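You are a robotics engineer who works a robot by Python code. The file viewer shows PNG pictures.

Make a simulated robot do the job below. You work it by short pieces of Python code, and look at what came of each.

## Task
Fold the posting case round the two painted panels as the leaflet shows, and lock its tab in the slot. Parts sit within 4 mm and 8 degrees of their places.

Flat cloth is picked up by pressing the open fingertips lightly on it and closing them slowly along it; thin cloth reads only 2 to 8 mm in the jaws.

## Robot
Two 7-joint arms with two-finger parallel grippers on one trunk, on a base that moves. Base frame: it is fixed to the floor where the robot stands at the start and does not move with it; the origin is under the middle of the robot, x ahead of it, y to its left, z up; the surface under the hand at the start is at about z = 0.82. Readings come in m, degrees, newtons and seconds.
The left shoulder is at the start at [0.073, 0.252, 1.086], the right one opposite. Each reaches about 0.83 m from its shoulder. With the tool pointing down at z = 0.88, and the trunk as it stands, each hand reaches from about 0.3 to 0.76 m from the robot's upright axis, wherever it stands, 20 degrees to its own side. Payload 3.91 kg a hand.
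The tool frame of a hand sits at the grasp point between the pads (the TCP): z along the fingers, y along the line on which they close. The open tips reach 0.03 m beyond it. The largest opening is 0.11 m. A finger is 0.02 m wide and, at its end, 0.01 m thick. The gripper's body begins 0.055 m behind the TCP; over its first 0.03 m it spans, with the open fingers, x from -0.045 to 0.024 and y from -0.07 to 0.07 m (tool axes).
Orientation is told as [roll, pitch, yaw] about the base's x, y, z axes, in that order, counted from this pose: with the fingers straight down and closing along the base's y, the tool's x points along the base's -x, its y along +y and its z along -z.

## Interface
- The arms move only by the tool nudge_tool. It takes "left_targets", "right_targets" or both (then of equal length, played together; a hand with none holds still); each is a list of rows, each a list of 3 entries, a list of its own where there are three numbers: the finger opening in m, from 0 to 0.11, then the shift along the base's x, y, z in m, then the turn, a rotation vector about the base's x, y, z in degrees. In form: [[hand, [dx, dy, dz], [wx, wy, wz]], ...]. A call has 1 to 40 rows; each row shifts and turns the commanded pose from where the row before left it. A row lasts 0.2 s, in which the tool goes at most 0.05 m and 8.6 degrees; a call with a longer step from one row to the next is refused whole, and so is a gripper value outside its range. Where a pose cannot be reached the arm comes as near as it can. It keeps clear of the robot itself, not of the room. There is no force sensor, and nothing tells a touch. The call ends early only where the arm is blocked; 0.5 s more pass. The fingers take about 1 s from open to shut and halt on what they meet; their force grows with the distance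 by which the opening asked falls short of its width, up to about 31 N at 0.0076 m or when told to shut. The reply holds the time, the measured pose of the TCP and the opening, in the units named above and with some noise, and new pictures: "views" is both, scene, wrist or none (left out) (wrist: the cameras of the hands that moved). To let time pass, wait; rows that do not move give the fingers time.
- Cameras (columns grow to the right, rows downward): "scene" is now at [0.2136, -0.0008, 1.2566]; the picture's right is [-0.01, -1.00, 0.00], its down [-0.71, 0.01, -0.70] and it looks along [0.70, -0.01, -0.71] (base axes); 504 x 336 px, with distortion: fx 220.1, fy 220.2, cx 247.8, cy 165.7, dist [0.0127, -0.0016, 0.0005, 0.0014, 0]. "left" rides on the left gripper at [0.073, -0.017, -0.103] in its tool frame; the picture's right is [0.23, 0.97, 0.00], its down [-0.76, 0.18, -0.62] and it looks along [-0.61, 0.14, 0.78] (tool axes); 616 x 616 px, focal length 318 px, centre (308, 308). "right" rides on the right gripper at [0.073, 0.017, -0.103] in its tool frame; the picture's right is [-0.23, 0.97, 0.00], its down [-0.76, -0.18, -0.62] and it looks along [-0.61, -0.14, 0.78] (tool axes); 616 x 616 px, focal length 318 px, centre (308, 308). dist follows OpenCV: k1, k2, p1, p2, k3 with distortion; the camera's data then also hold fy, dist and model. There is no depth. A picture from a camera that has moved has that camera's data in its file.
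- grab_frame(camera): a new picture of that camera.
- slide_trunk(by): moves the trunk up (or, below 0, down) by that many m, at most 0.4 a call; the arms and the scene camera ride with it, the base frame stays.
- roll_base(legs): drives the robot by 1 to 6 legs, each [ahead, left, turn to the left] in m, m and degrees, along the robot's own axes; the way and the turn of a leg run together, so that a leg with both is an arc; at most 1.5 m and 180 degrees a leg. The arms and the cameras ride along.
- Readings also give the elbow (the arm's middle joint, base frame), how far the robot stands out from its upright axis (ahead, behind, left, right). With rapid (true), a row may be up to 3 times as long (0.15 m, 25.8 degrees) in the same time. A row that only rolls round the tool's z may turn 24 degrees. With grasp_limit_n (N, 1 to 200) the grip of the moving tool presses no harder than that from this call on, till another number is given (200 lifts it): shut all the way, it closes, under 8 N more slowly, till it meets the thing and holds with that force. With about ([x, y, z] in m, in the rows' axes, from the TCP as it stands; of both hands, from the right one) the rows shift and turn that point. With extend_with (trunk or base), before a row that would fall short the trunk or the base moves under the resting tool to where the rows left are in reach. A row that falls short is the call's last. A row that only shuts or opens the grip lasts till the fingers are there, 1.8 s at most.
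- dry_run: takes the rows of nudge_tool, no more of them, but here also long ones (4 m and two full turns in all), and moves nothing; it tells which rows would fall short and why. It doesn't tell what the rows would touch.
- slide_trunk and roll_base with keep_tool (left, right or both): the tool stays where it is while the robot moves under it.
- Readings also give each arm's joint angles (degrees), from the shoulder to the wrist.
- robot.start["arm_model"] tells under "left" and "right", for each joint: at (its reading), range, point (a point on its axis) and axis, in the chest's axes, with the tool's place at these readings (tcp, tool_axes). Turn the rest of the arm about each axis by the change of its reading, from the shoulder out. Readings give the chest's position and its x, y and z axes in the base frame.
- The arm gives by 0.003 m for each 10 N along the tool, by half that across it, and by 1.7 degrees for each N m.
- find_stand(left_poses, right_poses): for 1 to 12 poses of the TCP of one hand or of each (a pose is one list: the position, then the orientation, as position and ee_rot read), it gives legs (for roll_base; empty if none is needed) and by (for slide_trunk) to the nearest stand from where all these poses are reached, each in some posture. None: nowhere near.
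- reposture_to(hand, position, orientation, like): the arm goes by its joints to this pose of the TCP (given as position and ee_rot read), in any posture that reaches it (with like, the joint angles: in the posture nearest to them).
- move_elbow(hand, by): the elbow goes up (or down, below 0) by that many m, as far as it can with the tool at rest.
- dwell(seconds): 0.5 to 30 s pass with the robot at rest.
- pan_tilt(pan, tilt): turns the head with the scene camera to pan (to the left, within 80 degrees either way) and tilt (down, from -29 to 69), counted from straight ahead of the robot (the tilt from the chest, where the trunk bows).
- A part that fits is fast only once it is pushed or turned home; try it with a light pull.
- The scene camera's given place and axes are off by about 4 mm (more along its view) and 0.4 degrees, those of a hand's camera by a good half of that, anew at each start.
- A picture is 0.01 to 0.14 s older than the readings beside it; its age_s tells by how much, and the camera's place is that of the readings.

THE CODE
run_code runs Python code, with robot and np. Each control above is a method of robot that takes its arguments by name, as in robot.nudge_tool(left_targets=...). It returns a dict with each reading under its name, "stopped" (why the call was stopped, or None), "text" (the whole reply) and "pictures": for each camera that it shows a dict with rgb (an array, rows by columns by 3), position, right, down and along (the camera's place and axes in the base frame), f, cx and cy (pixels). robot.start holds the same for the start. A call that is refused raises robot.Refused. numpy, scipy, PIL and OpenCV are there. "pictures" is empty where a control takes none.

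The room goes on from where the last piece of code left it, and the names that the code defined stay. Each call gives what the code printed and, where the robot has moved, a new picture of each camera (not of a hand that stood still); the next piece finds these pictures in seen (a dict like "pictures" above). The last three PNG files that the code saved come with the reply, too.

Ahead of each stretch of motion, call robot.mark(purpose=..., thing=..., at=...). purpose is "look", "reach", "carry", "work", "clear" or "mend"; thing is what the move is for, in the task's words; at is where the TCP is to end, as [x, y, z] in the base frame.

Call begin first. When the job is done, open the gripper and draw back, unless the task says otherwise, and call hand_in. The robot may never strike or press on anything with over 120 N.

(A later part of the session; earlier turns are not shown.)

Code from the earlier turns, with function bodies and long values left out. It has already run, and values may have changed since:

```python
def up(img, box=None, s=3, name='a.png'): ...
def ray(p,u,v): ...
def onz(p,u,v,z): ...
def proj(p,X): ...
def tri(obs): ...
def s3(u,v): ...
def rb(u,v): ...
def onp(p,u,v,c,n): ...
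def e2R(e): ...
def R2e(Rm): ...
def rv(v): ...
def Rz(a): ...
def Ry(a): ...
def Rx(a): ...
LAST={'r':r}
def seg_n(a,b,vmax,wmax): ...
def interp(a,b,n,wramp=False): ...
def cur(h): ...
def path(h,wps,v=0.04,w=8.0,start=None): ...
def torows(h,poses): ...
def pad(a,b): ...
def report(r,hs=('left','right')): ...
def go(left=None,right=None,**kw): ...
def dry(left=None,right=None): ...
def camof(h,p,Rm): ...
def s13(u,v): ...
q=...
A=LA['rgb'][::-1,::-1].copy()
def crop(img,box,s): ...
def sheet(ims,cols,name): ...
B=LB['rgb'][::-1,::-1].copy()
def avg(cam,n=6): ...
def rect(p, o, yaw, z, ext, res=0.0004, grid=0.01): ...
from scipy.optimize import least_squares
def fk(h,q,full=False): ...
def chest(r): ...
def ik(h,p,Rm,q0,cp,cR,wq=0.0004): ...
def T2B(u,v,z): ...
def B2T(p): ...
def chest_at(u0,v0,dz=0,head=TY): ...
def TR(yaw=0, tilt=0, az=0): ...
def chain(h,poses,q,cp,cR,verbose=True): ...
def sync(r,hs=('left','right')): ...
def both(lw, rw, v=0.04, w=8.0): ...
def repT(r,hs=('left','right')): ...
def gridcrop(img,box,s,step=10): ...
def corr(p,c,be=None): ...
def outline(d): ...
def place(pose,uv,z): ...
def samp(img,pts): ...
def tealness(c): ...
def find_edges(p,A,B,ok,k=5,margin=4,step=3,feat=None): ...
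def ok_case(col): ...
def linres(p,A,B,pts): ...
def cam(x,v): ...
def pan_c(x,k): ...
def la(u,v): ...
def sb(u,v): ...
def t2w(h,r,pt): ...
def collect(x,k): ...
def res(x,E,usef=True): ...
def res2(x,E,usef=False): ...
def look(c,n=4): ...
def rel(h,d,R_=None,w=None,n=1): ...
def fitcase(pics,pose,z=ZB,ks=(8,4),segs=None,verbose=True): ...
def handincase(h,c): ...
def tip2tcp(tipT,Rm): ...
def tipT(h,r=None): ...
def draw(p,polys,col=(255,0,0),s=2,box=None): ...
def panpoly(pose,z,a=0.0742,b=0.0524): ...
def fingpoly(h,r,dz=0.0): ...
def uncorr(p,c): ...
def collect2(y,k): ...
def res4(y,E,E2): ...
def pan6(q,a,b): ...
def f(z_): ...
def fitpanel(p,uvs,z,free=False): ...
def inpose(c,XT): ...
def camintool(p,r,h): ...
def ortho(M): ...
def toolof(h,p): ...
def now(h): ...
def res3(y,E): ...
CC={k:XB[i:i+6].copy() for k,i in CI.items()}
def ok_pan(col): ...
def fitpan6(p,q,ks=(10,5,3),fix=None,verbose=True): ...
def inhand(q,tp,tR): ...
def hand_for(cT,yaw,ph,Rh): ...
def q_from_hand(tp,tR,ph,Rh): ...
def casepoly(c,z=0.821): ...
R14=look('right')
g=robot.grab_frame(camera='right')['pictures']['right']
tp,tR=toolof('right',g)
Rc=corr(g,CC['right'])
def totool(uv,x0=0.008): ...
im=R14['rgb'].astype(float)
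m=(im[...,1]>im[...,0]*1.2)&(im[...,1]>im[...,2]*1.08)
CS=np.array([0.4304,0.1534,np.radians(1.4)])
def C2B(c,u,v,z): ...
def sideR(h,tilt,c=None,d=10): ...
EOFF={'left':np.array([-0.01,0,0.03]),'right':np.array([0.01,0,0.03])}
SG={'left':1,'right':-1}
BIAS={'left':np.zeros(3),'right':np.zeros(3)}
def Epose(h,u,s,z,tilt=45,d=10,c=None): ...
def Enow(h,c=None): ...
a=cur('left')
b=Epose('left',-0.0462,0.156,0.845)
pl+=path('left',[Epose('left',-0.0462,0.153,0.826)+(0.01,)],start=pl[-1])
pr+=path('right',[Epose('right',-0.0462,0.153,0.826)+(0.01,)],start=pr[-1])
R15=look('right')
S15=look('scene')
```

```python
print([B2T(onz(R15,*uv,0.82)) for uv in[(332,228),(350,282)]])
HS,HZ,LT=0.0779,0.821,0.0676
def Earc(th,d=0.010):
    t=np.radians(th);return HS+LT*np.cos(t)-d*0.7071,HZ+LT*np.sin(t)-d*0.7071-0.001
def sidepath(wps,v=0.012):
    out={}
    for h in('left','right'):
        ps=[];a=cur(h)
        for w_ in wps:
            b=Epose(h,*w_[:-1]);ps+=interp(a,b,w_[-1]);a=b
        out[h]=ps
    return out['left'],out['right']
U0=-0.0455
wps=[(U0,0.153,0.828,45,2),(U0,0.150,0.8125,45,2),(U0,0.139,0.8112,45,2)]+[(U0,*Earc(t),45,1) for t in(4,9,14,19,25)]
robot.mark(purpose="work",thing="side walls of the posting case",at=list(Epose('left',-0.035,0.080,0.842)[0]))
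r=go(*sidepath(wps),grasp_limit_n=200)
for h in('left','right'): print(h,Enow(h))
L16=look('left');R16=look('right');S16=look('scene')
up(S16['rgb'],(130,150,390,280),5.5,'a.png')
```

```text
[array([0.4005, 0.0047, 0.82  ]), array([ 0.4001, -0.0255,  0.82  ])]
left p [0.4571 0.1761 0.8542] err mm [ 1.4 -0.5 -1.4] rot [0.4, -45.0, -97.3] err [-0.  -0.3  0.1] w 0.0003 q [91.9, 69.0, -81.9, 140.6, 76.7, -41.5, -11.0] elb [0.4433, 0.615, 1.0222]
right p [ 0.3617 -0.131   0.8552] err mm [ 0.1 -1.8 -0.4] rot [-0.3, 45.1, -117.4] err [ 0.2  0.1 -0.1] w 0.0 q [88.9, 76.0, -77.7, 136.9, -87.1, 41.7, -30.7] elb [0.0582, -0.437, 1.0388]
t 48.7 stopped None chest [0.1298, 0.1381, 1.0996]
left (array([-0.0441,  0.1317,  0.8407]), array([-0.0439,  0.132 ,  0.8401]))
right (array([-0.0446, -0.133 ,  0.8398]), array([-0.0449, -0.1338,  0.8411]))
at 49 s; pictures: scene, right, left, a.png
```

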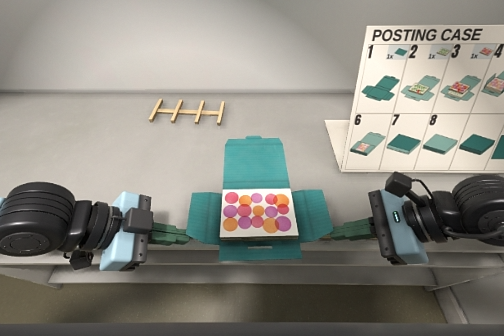

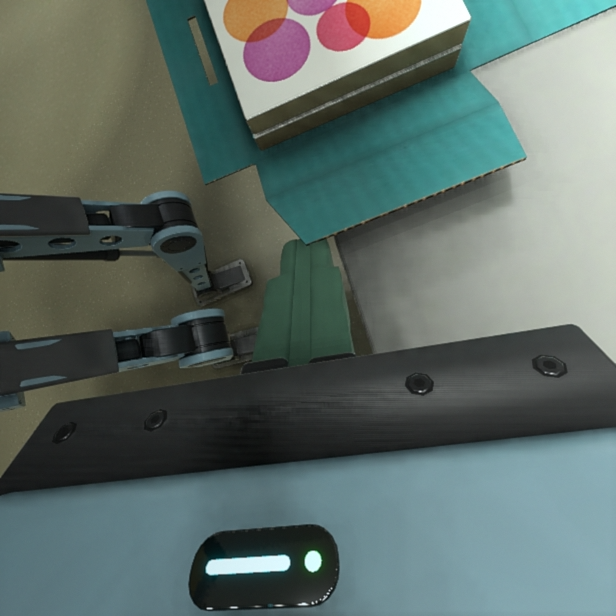

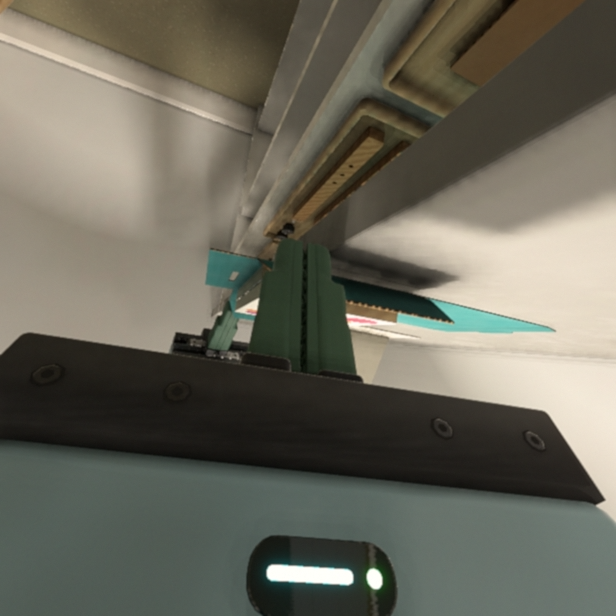

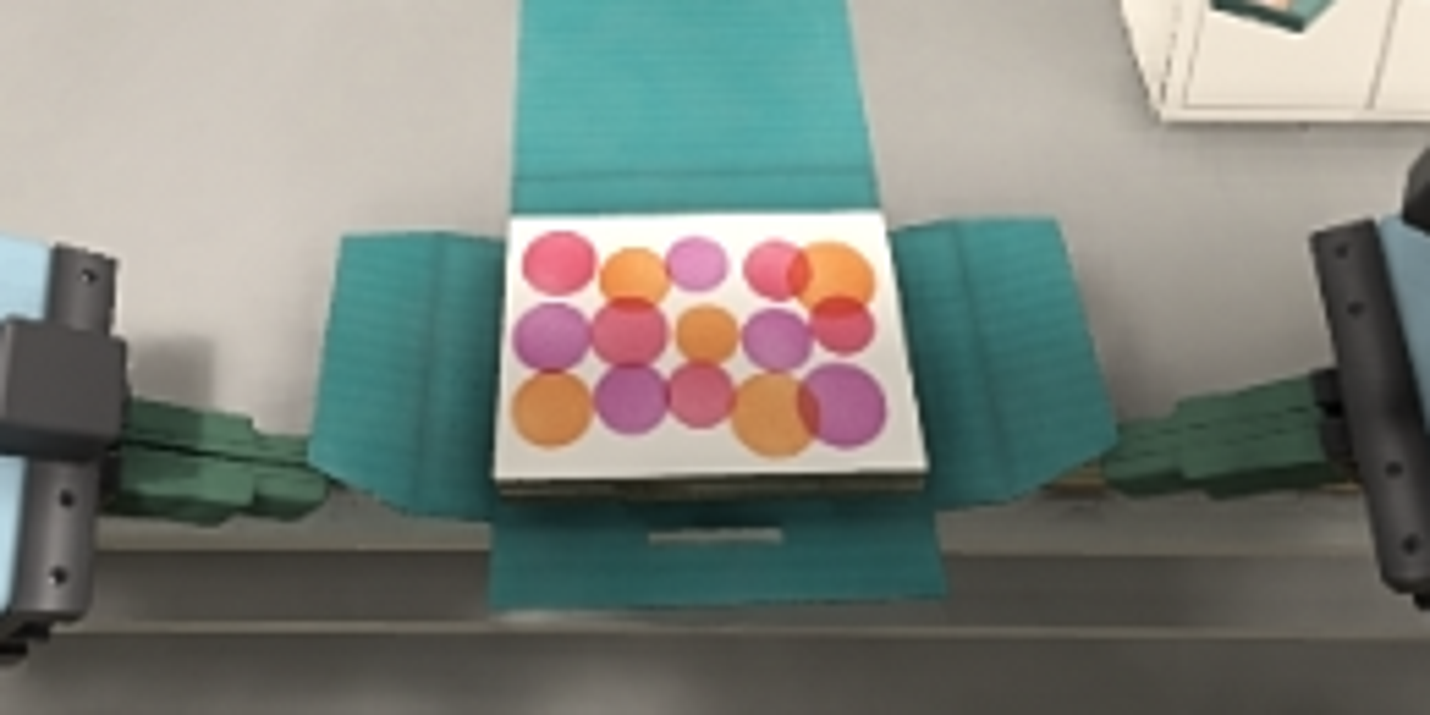

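```python
DM=dict(a=0.0779,b=0.0594,hs=0.0277,fl=0.0399,tp=0.012,hf=0.0282,hb=0.030,ll=0.1205,lf=0.0215,g=0.0015,tab=0.008)
def C3(c,P_):
    P_=np.atleast_2d(np.array(P_,float));return place(c,P_[:,:2],P_[:,2])
def sidepts(sg,t1,t2):
    a,b,hs,fl,tp,g=[DM[k] for k in('a','b','hs','fl','tp','g')];t1,t2=np.radians([t1,t1+t2])
    s1,z1=a+hs*np.cos(t1),HZ+hs*np.sin(t1);s2,z2=s1+fl*np.cos(t2),z1+fl*np.sin(t2)
    return np.array([(-b+g,sg*a,HZ),(-b+g,sg*s1,z1),(-b+g+tp,sg*s2,z2),(b-g-tp,sg*s2,z2),(b-g,sg*s1,z1),(b-g,sg*a,HZ)])
def fit_angles(fun,x0,obs,c=None):
    c=CS if c is None else c
    f=lambda x:np.concatenate([proj(p,C3(c,fun(*x)[i]))[0]-uv for p,i,uv in obs])
    s=least_squares(f,x0);print(s.x.round(1),s.fun.round(1));return s.x
fit_angles(lambda a,b:sidepts(-1,a,b),[20,5],[(R16,1,(268,200)),(R16,2,(304,243)),(R16,3,(526,158)),(R16,4,(497,100))])
def sa(u,v,box=(130,150),s=5.5): return (box[0]+(u+.5)/s-.5,box[1]+(v+.5)/s-.5)
fit_angles(lambda a,b:sidepts(1,a,b),[20,5],[(S16,1,sa(413,518)),(S16,2,sa(308,461)),(S16,3,sa(343,238)),(S16,4,sa(443,232))])
fit_angles(lambda a,b:sidepts(-1,a,b),[20,5],[(S16,1,sa(1010,501)),(S16,2,sa(1116,441)),(S16,3,sa(1056,219)),(S16,4,sa(952,220))])
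```

```text
[20.2  7.2] [-4.9  0.4 -2.   2.1 -2.  -1.4 -0.1  1.3]
[12.5 19.4] [-0.2  0.2 -0.3  0.8 -0.1 -0.9 -0.5  0.1]
[19.  12.6] [ 0.1  0.4  0.2  0.8 -0.1 -0.7  0.  -0.3]
at 49 s; pictures: none, as the robot has not moved
```

```python
wps=[(-0.043,0.127,0.851,45,1),(-0.041,0.119,0.857,45,1),(-0.040,0.110,0.858,45,1),(-0.040,0.101,0.855,45,1),(-0.040,0.093,0.850,45,1),(-0.040,0.086,0.845,45,1),(-0.040,0.081,0.8425,45,1),(-0.040,0.0775,0.842,45,1)]
r=go(*sidepath(wps))
for h in('left','right'): print(h,Enow(h))
L17=look('left');R17=look('right');S17=look('scene')
up(S17['rgb'],(130,150,390,280),5.5,'a.png')
```

```text
left p [0.4446 0.1233 0.856 ] err mm [-0.3  0.5 -0.1] rot [0.3, -45.0, -97.3] err [-0.  -0.2  0. ] w 0.0003 q [91.5, 57.2, -80.9, 139.1, 66.5, -46.6, 2.1] elb [0.4816, 0.5624, 0.9963]
right p [ 0.3822 -0.0803  0.8557] err mm [-0.7 -1.7 -0.4] rot [-0.2, 45.3, -117.4] err [ 0.3 -0.  -0.2] w 0.0 q [89.2, 65.3, -77.5, 137.5, -100.1, 44.3, -14.5] elb [0.112, -0.428, 1.0082]
t 50.6 stopped None chest [0.1296, 0.1381, 1.0996]
left (array([-0.0398,  0.0783,  0.8419]), array([-0.0404,  0.0779,  0.8419]))
right (array([-0.0406, -0.0787,  0.8408]), array([-0.0401, -0.0793,  0.8417]))
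at 51 s; pictures: scene, right, left, a.png
```

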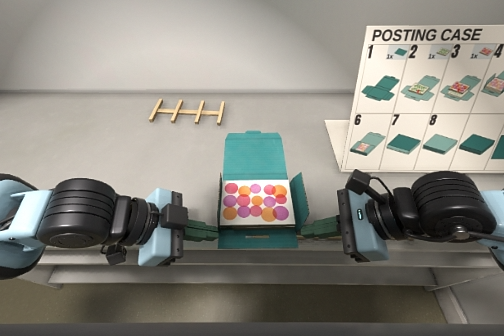

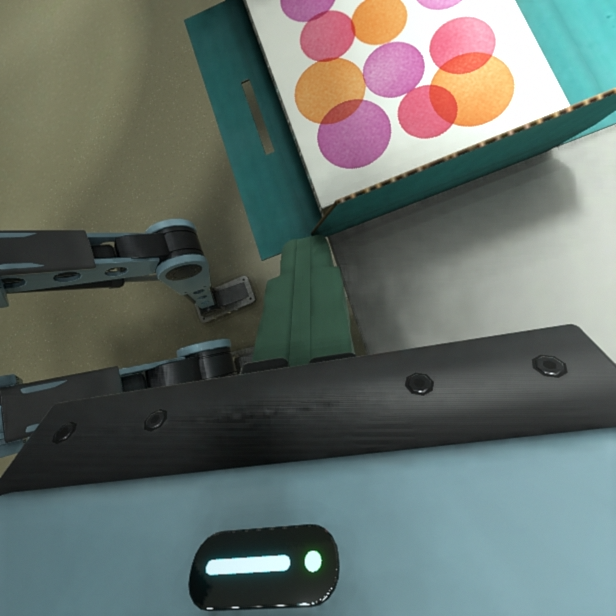

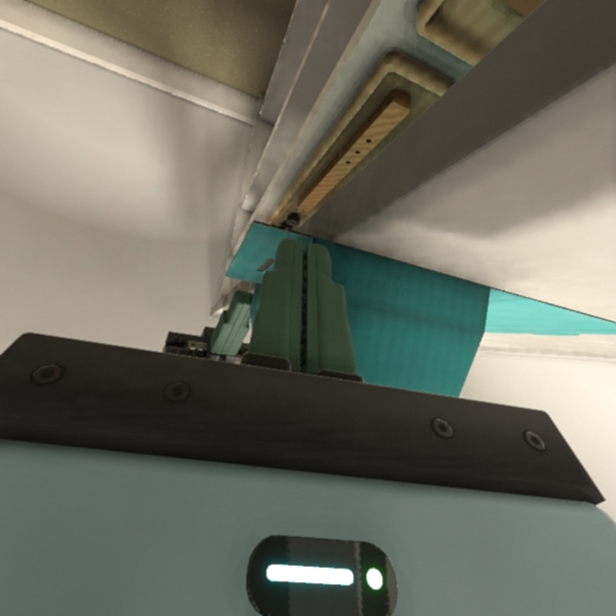

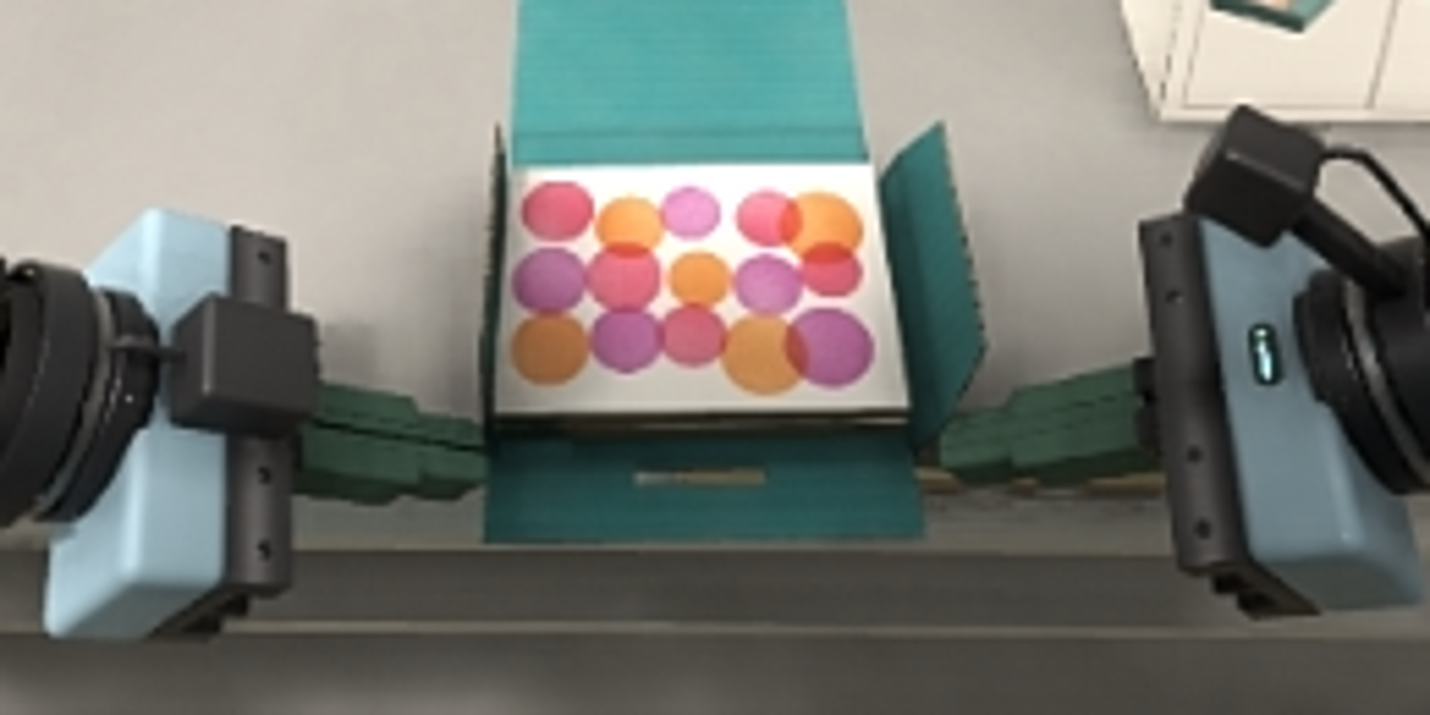

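```python
SEG_FIX=[0,1,8,9,10,11,18,19]
c6=fitcase([S17],CS+[0.021,0,0],z=0.821,ks=(6,4),segs=SEG_FIX)
c6r=fitcase([R17],c6,z=0.821,ks=(10,5),segs=SEG_FIX)
c6=fitcase([S17,R17],c6,z=0.821,ks=(5,4),segs=SEG_FIX)
q=fitpan6(S17,[c6[0],c6[1],0.8455,0,0,c6[2]-np.pi/2],ks=(4,3),fix=np.array([0,0,3000,300,300,0]));print(inpose(c6,q[:3]))
fit_angles(lambda a,b:sidepts(-1,a,b),[85,0],[(S17,2,sa(986,347)),(S17,3,sa(943,122)),(S17,4,sa(884,172))],c6)
fit_angles(lambda a,b:sidepts(1,a,b),[85,0],[(S17,2,sa(480,350)),(S17,3,sa(497,124))],c6)
for h in('left','right'): print(h,Enow(h,c6))
def sidepoly(c,sg,t1,t2):
    P_=C3(c,sidepts(sg,t1,t2));return [np.vstack([P_,P_[:1]]),P_[[1,4]]]
draw(R17,[p for i,p in enumerate(casepoly(c6)) if i in SEG_FIX+[20]]+sidepoly(c6,-1,88,0),s=2.4,box=(0,0,616,420)).save('a.png')
draw(S17,[p for i,p in enumerate(casepoly(c6)) if i in SEG_FIX+[20]]+sidepoly(c6,-1,88,0)+sidepoly(c6,1,88,0),s=8,box=(180,125,340,260)).save('b.png')
```

```text
case [0.4558 0.1444] 19.42 n 1 cost 0.04
Traceback (most recent call last):
  File "code46", line 4, in <module>
    c6r=fitcase([R17],c6,z=0.821,ks=(10,5),segs=SEG_FIX)
  File "code20", line 20, in fitcase
    s=least_squares(f,pose,x_scale=0.001,loss='soft_l1',f_scale=0.2);pose=s.x
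  File "code20", line 19, in <lambda>
    f=lambda q:np.concatenate([linres(p,*place(q,sg[si][:2],z),pts)/np.sqrt(len(pts)) for p,si,pts in E_])
               ~~~~~~~~~~~~~~^^^^^^^^^^^^^^^^^^^^^^^^^^^^^^^^^^^^^^^^^^^^^^^^^^^^^^^^^^^^^^^^^^^^^^^^^^^^^
ValueError: need at least one array to concatenate
at 51 s; pictures: none, as the robot has not moved
```

```python
def ok_case(col):
    t0,t1=tealness(col[:3].mean(0)),tealness(col[-3:].mean(0))
    if t0<t1: col=col[::-1];t0,t1=t1,t0
    i,o=col[:3].mean(0),col[-3:].mean(0)
    return t0>0.35 and t1<0.15 and i[2]>0.88*i[1] and abs(o[0]-i[0])>25
for nm,p,uv in[('FL',S17,sa(485,541)),('FR',S17,sa(924,538)),('FL',R17,(185,20)),('FR',R17,(261,261))]: print(nm,B2T(onz(p,*uv,0.821)))
c6=fitcase([S17],[0.452,0.154,np.radians(0.7)],z=0.821,ks=(4,3),segs=SEG_FIX)
c6=fitcase([S17,R17],c6,z=0.821,ks=(5,4),segs=SEG_FIX)
q=fitpan6(S17,[c6[0],c6[1],0.8455,0,0,c6[2]-np.pi/2],ks=(4,3),fix=np.array([0,0,3000,300,300,0]));print(inpose(c6,q[:3]))
fit_angles(lambda a,b:sidepts(-1,a,b),[85,0],[(S17,2,sa(986,347)),(S17,3,sa(943,122)),(S17,4,sa(884,172))],c6)
fit_angles(lambda a,b:sidepts(1,a,b),[85,0],[(S17,2,sa(480,350)),(S17,3,sa(497,124))],c6)
for h in('left','right'): print(h,Enow(h,c6))
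def sidepoly(c,sg,t1,t2):
    P_=C3(c,sidepts(sg,t1,t2));return [np.vstack([P_,P_[:1]]),P_[[1,4]]]
draw(R17,[p for i,p in enumerate(casepoly(c6)) if i in SEG_FIX+[20]]+sidepoly(c6,-1,88,0),s=2.4,box=(0,0,616,420)).save('a.png')
draw(S17,[p for i,p in enumerate(casepoly(c6)) if i in SEG_FIX+[20]]+sidepoly(c6,-1,88,0)+sidepoly(c6,1,88,0),s=8,box=(180,125,340,260)).save('b.png')
```

```text
FL [0.3642 0.2315 0.821 ]
FR [0.3657 0.0776 0.821 ]
FL [0.3641 0.2331 0.821 ]
FR [0.3652 0.0772 0.821 ]
case [0.4521 0.1557] 0.62 n 5 cost 0.02
case [0.4519 0.1564] 0.78 n 9 cost 0.23
pan [0.4542 0.1566 0.8455] [  0.     0.   -89.12] [5, 18, 10, 17] medres 0.05
[0.0023 0.0001 0.8455]
[ 89.1 -21. ] [ 0.2 -0.1 -0.1 -0.1 -0.  -3.7]
[108.1 -24.6] [-0.1  0.   0.1 -0. ]
left (array([-0.0622,  0.0751,  0.8419]), array([-0.0627,  0.0747,  0.8419]))
right (array([-0.0613, -0.0819,  0.8408]), array([-0.0608, -0.0825,  0.8417]))
at 51 s; pictures: a.png, b.png
```

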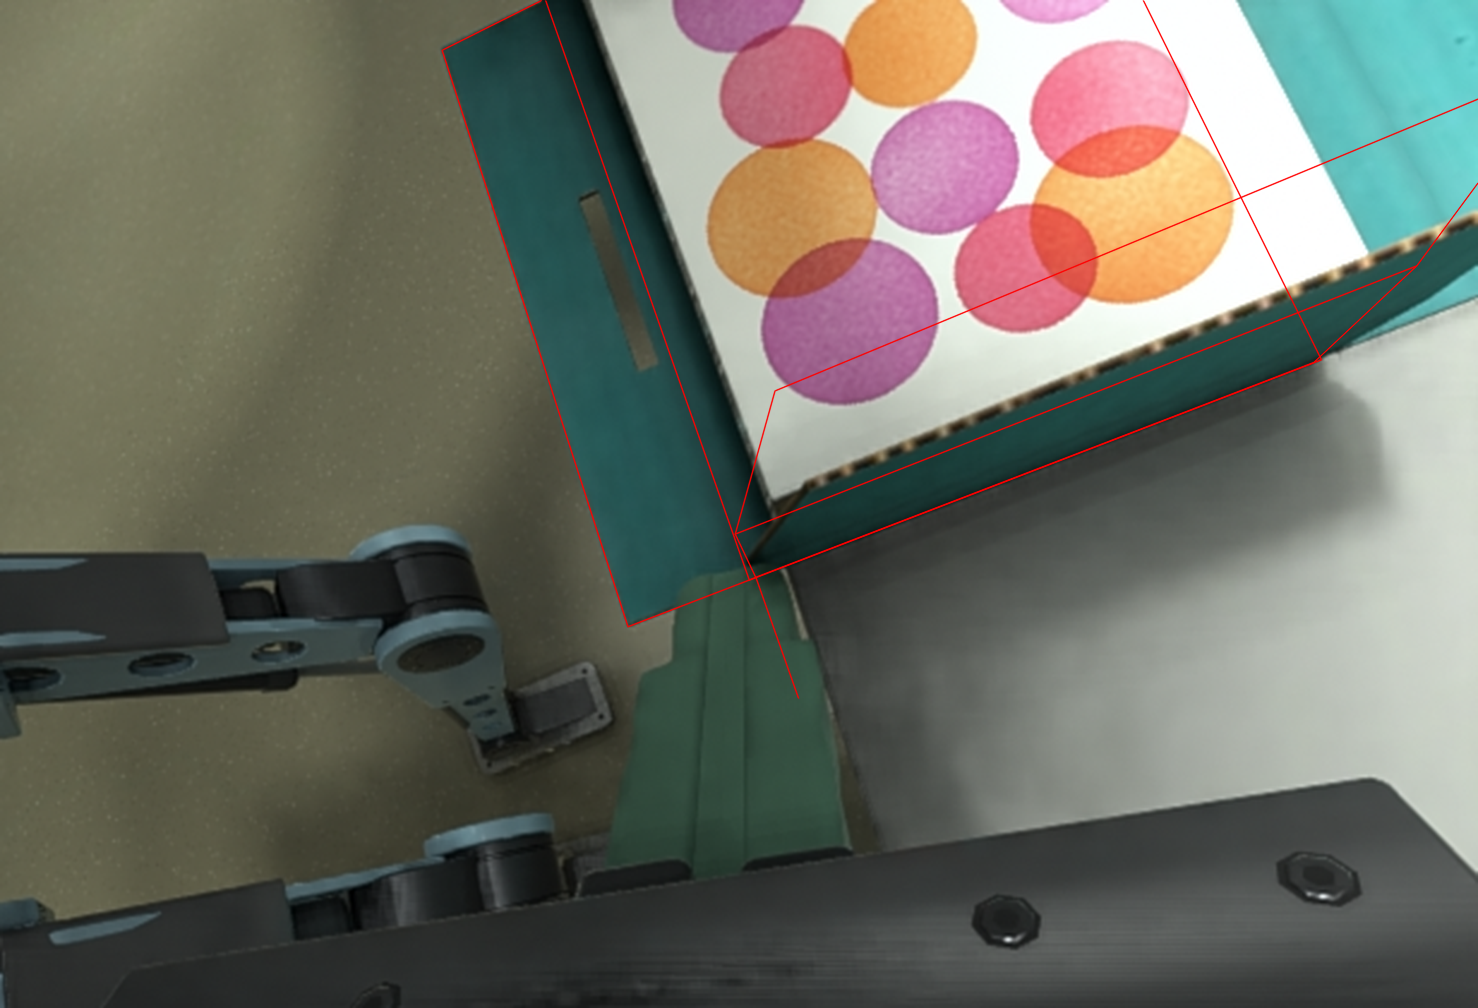

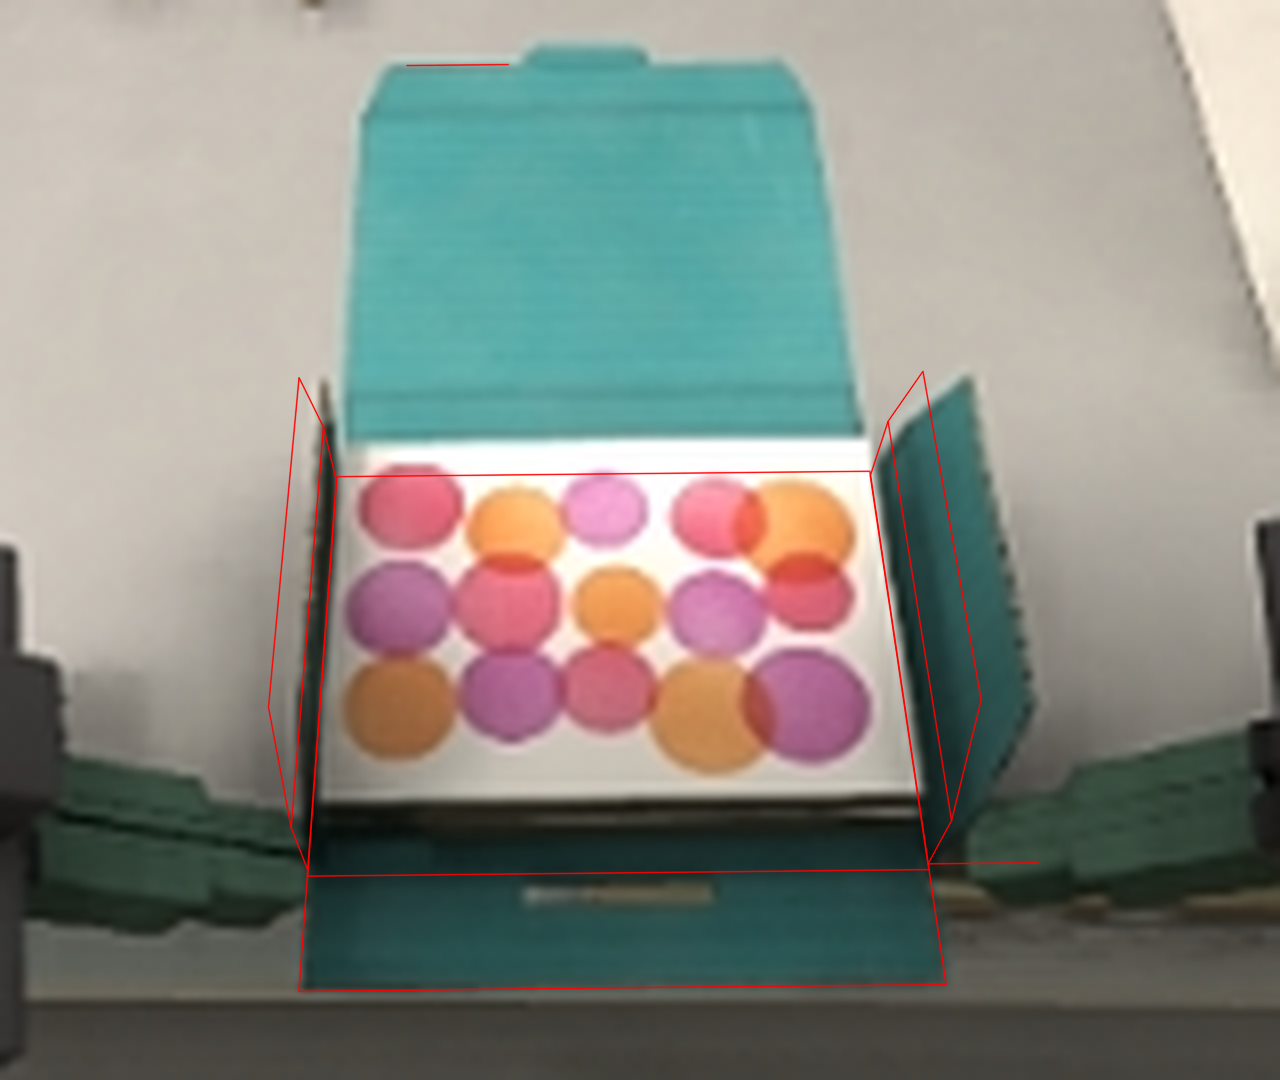

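```python
gridcrop(R17['rgb'],(220,0,380,260),5).save('a.png')
def rr_(u,v): return ((u+.5)/2.4-.5,(v+.5)/2.4-.5)
for nm,uv,z in[('top front',rr_(597,2),0.8455),('top front',rr_(777,499),0.8455),('top back',rr_(1238,2),0.8455),('top back',rr_(1367,252),0.8455),('low front',rr_(587,2),0.8335),('low front',rr_(735,418),0.8335),('slot',rr_(581,199),0.821),('slot',rr_(598,191),0.821),('slot',rr_(640,372),0.821),('slot',rr_(657,365),0.821)]:
    print(nm,inpose(c6,B2T(onz(R17,*uv,z))))
```

```text
top front [-0.0486  0.0384  0.8455]
top front [-0.0488 -0.0743  0.8455]
top back [ 0.0552 -0.0206  0.8455]
top back [ 0.0551 -0.0722  0.8455]
low front [-0.0503  0.0551  0.8335]
low front [-0.0507 -0.0497  0.8335]
slot [-0.0669  0.0232  0.821 ]
slot [-0.0625  0.0232  0.821 ]
slot [-0.067  -0.0234  0.821 ]
slot [-0.0628 -0.0235  0.821 ]
at 51 s; pictures: a.png
```

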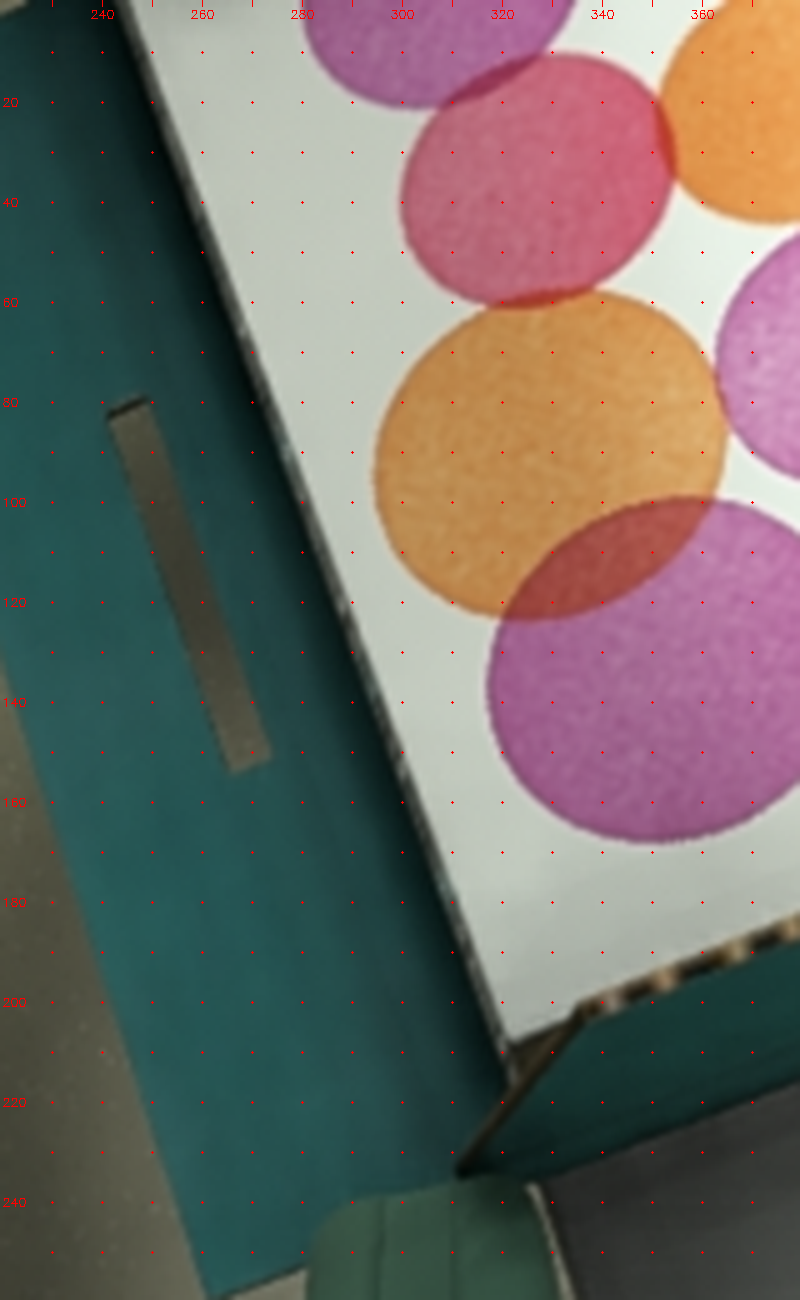

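```python
CS=c6.copy()
robot.mark(purpose="reach",thing="side flaps of the posting case",at=list(Epose('left',-0.005,0.100,0.843)[0]))
al,ar=Enow('left')[0],Enow('right')[0]
wps=[(-0.062,0.092,0.842,45,2),(-0.055,0.102,0.842,45,1),(-0.03,0.103,0.842,45,1),(-0.005,0.102,0.842,45,2)]
r=go(*sidepath(wps))
for h in('left','right'): print(h,Enow(h))
L18=look('left');R18=look('right');S18=look('scene')
c7=fitcase([S18,R18],CS,z=0.821,ks=(5,4),segs=SEG_FIX)
gridcrop(S18['rgb'],(190,160,330,260),10,5).save('a.png')
```

```text
left p [0.5093 0.1315 0.8576] err mm [ 1.  -0.2  1.5] rot [0.4, -44.9, -98.0] err [ 0.1 -0.3  0. ] w 0.0002 q [95.6, 58.6, -81.0, 128.1, 82.9, -44.1, -15.4] elb [0.4814, 0.5703, 1.0092]
right p [ 0.4299 -0.1176  0.857 ] err mm [ 0.7 -1.9  0.9] rot [-0.4, 45.0, -117.9] err [0.1 0.3 0.1] w 0.0 q [92.3, 63.6, -76.8, 126.4, -88.0, 45.6, -27.2] elb [0.1288, -0.4275, 1.0116]
t 52.4 stopped None chest [0.1296, 0.1382, 1.0998]
left (array([-0.0034,  0.1013,  0.8412]), array([-0.0039,  0.1022,  0.8434]))
right (array([-0.0047, -0.1017,  0.8401]), array([-0.0039, -0.1036,  0.8429]))
Traceback (most recent call last):
  File "code49", line 9, in <module>
    c7=fitcase([S18,R18],CS,z=0.821,ks=(5,4),segs=SEG_FIX)
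  File "code20", line 20, in fitcase
    s=least_squares(f,pose,x_scale=0.001,loss='soft_l1',f_scale=0.2);pose=s.x
  File "code20", line 19, in <lambda>
    f=lambda q:np.concatenate([linres(p,*place(q,sg[si][:2],z),pts)/np.sqrt(len(pts)) for p,si,pts in E_])
               ~~~~~~~~~~~~~~^^^^^^^^^^^^^^^^^^^^^^^^^^^^^^^^^^^^^^^^^^^^^^^^^^^^^^^^^^^^^^^^^^^^^^^^^^^^^
ValueError: need at least one array to concatenate
at 52 s; pictures: scene, right, left
```

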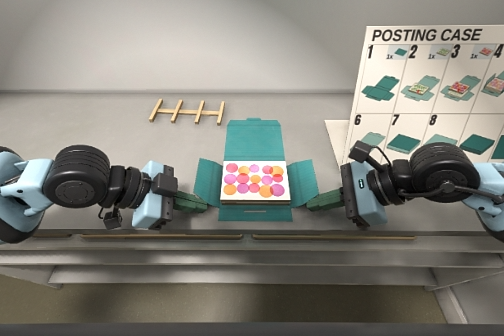

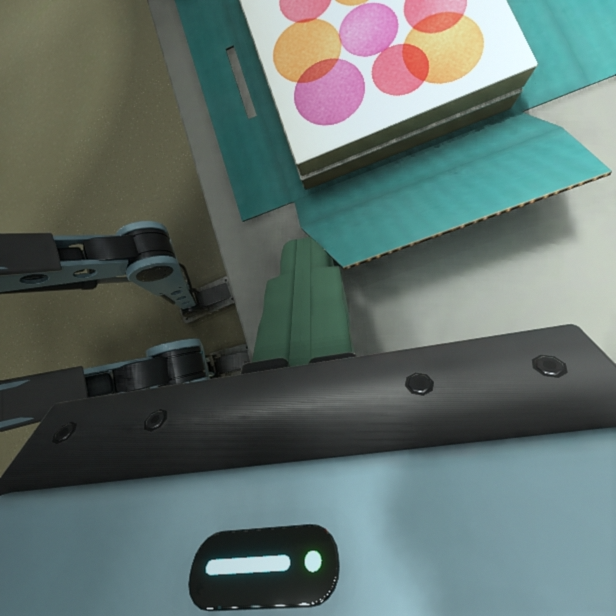

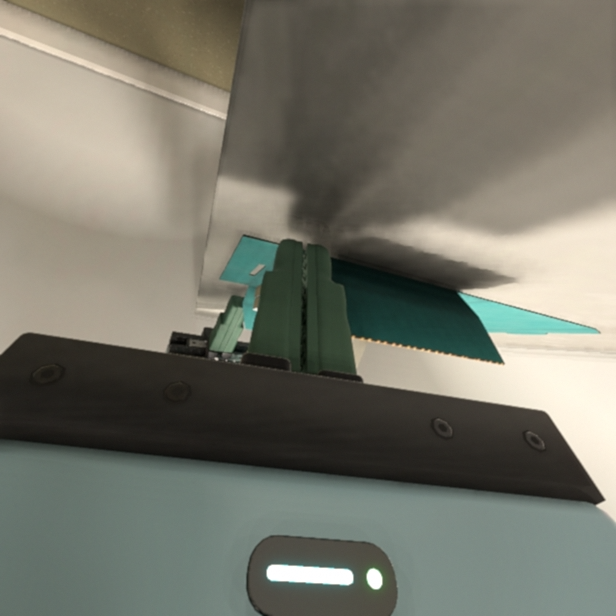

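```python
for nm,p,uv in[('FR',R18,(243,221)),('FL',S18,(218.5,220.5)),('FR',S18,(293,220.5))]: print(nm,B2T(onz(p,*uv,0.821)))
c7=fitcase([S18],[0.502,0.157,0.0],z=0.821,ks=(5,3),segs=SEG_FIX)
c7=fitcase([S18,R18],c7,z=0.821,ks=(5,4),segs=SEG_FIX)
q=fitpan6(S18,[c7[0]+.003,c7[1],0.8455,0,0,c7[2]-np.pi/2],ks=(4,3),fix=np.array([0,0,3000,300,300,0]));print(inpose(c7,q[:3]))
q=fitpan6(R18,q,ks=(6,3),fix=np.array([0,0,3000,300,300,0]));print(inpose(c7,q[:3]))
fit_angles(lambda a,b:sidepts(-1,a,b),[45,0],[(R18,1,(303,226)),(R18,2,(343,267)),(R18,3,(611,174)),(R18,4,(561,126))],c7)
for h in('left','right'): print(h,Enow(h,c7))
gridcrop(S18['rgb'],(180,140,330,240),10,5).save('a.png')
gridcrop(R18['rgb'],(220,60,616,330),3.7,10).save('b.png')
gridcrop(L18['rgb'],(200,200,616,400),3.5,10).save('c.png')
```

```text
FR [0.4195 0.0824 0.821 ]
FL [0.4202 0.2349 0.821 ]
FR [0.4206 0.0796 0.821 ]
case [0.507  0.1586] -0.28 n 5 cost 0.02
case [0.5068 0.1589] -0.61 n 10 cost 0.58
pan [0.5088 0.1588 0.8455] [  0.01  -0.   -90.09] [6, 16, 8, 15] medres 0.05
[ 0.0019 -0.0001  0.8455]
pan [0.5089 0.16   0.8453] [  0.06   0.04 -90.21] [54, 82, 20] medres 0.05
[0.0021 0.001  0.8453]
[40.8 -1.9] [-4.3  0.6 -0.7  1.8  2.  -0.4  2.1  1.1]
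left (array([-0.0608,  0.0981,  0.8412]), array([-0.0613,  0.099 ,  0.8434]))
right (array([-0.0571, -0.1049,  0.8401]), array([-0.0563, -0.1067,  0.8429]))
at 52 s; pictures: a.png, b.png, c.png
```

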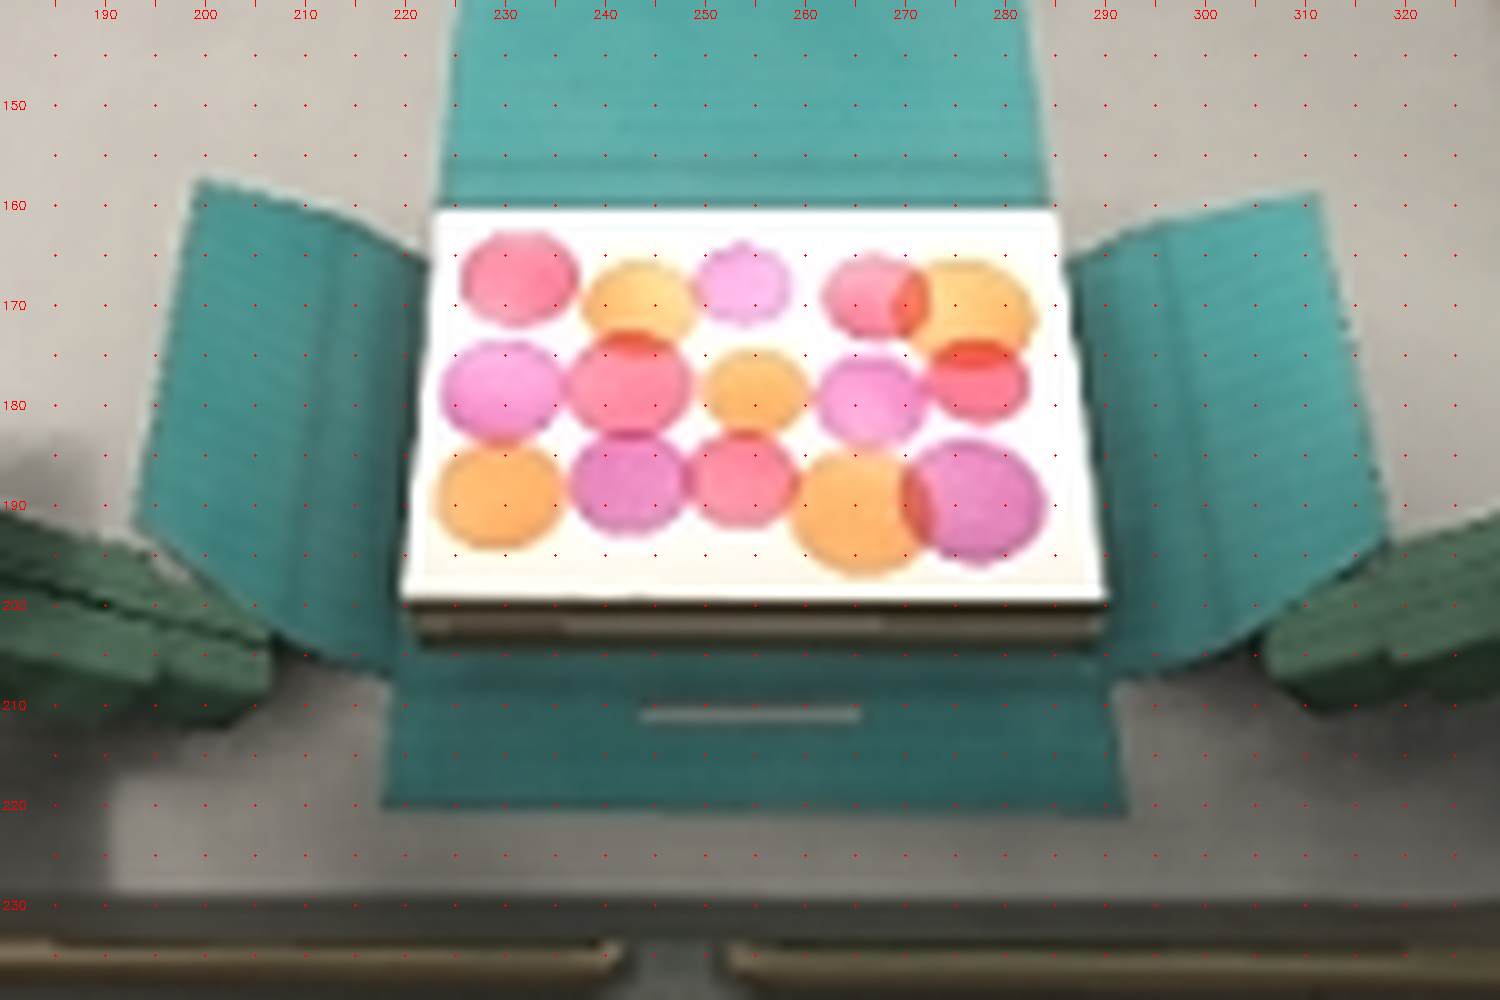

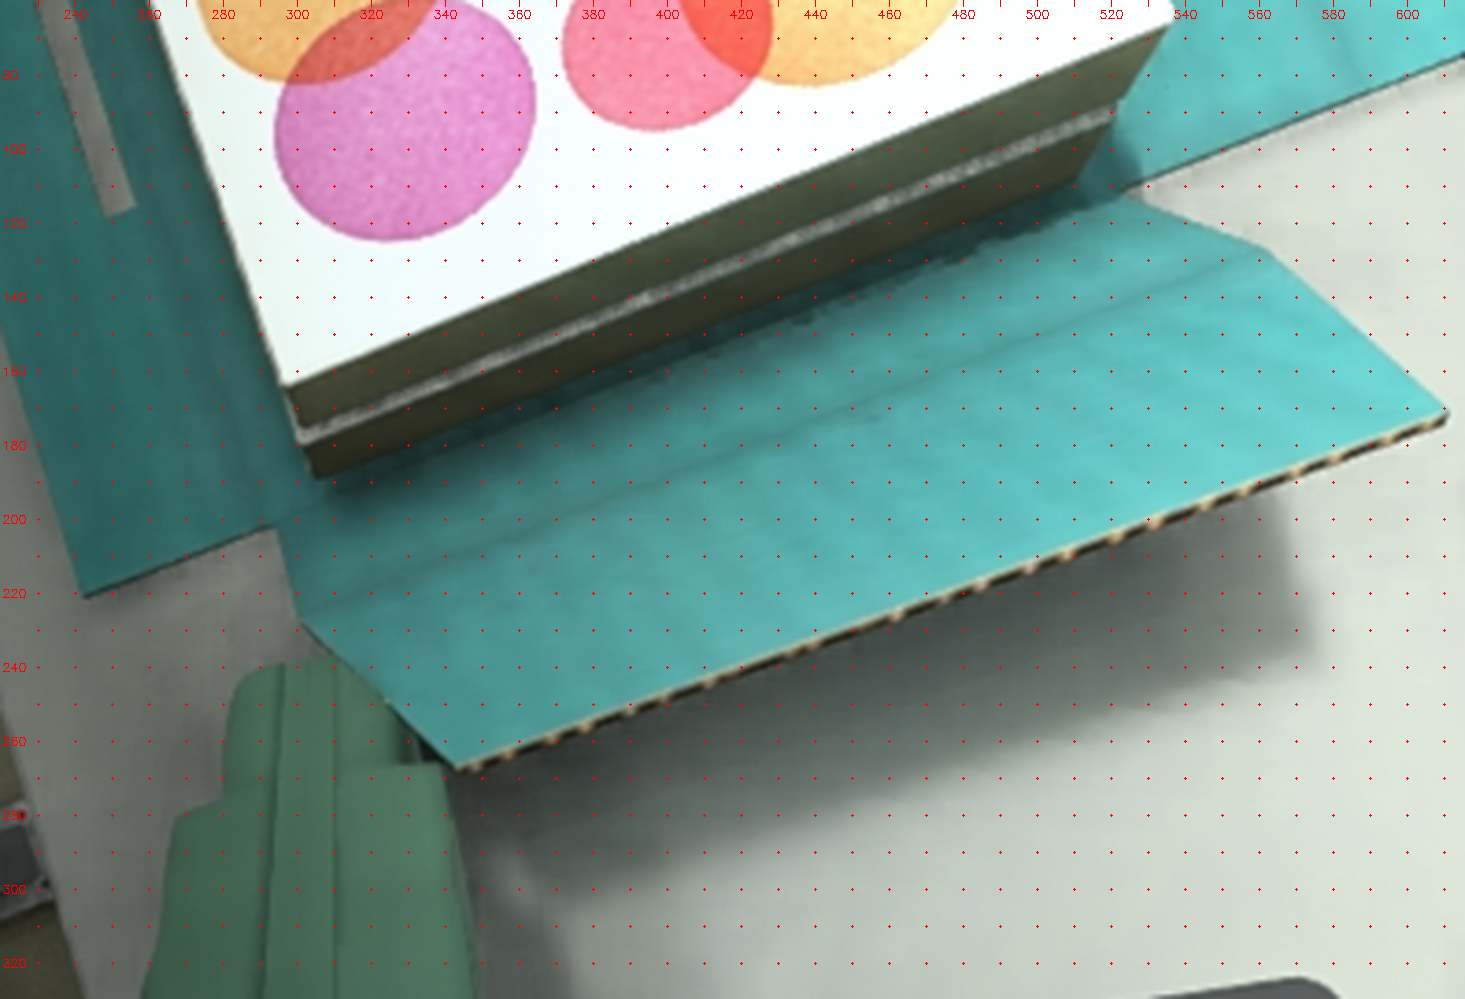

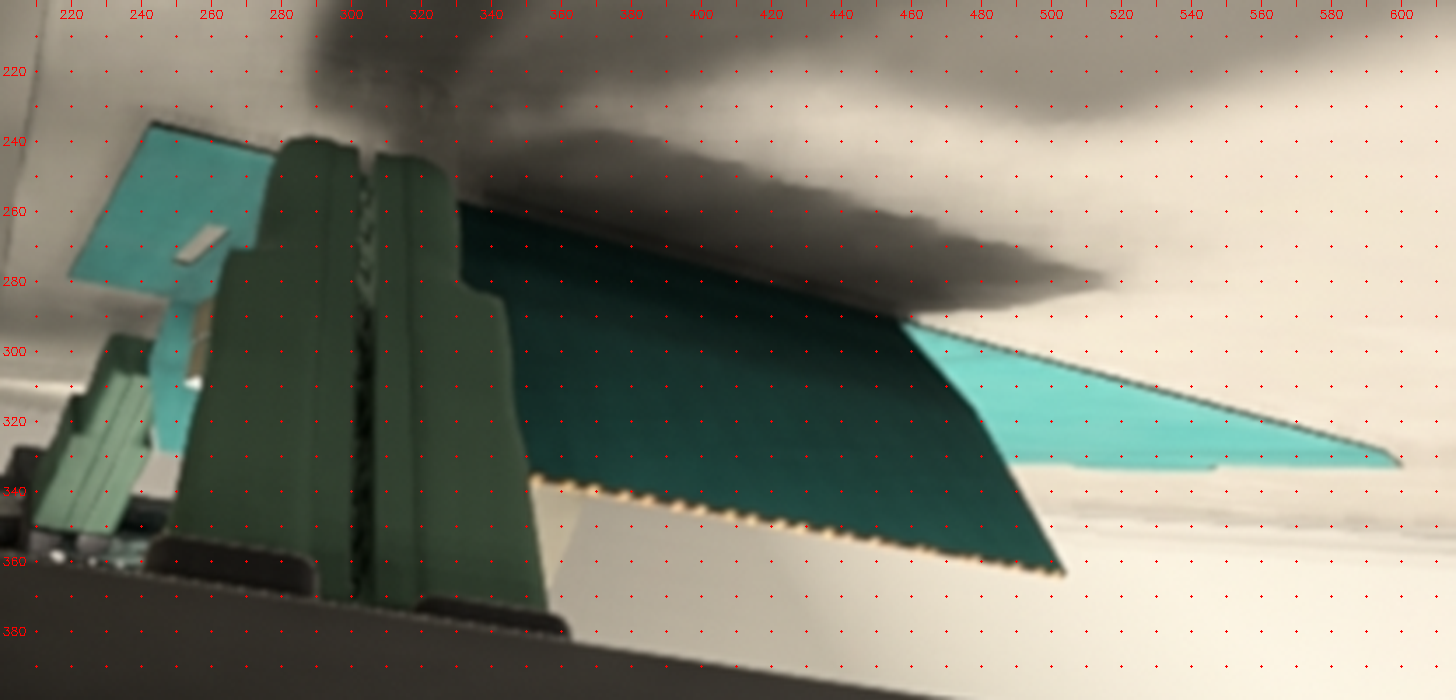

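```python
print('left');tl=fit_angles(lambda a,b:sidepts(1,a,b),[45,0],[(S18,2,(192.6,191.7)),(S18,3,(199,157.3)),(S18,4,(213,161)),(L18,3,(504,363.5)),(L18,4,(478,316))],c7)
print('right');tr=fit_angles(lambda a,b:sidepts(-1,a,b),[45,0],[(S18,2,(318.6,194)),(S18,3,(311.5,158.5)),(S18,4,(296,161.5)),(R18,1,(301,227.5)),(R18,2,(343,267)),(R18,3,(611,171.5)),(R18,4,(562,127))],c7)
def fingpts(h,c,w=0.0):
    tp,tR=now(h);P_=[]
    for z in np.arange(-0.03,0.0301,0.002):
        t=0.0112 if z>0.004 else 0.0147
        for sx in(-1,1):
            for sy in np.linspace(-1,1,9): P_.append(inpose(c,B2T(tp+tR@np.array([sx*0.01,sy*(t+w/2),z]))))
    return np.array(P_)
for h,t in(('left',tl),('right',tr)):
    F=fingpts(h,c7);Q=sidepts(SG[h],*t);n_=np.cross(Q[2]-Q[1],Q[4]-Q[1]);n_/=np.linalg.norm(n_);n_*=np.sign(n_[2])
    e=Q[2]-Q[1];e/=np.linalg.norm(e);m_=np.cross(n_,e);m_*=np.sign(m_[0]);d=F-Q[1]
    ins=(d@m_>-0.001)&(d@e<0.042);print(h,'height of finger points under/near flap (mm)',np.sort((d@n_)[ins])[-5:]*1000, 'overlap',(d@m_)[d@e<0.042].max())
sheet([crop(A,(208,490,288,530),18),crop(A,(300,480,380,520),18)],1,'a.png')
sheet([crop(B,(140,440,195,470),22),crop(S17['rgb'],(225,125,280,145),22),crop(L18['rgb'],(485,315,605,345),10)],1,'b.png')
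```

```text
left
[39.6  4.5] [-0.4  0.  -0.1 -0.1  0.4 -0.1  1.3  1.5  1.3  0.7]
right
[40.1  0. ] [ 0.  -0.4 -0.3  0.2 -0.7  0.  -2.  -0.3 -1.1  0.8  2.6  0.6  0.9  1. ]
left height of finger points under/near flap (mm) [1.8817 1.9269 1.9721 2.0174 2.2594] overlap 0.006991084979489368
right height of finger points under/near flap (mm) [-1.7559 -1.7492 -1.5799 -1.5733 -1.3973] overlap 0.009496580640260273
at 52 s; pictures: a.png, b.png
```

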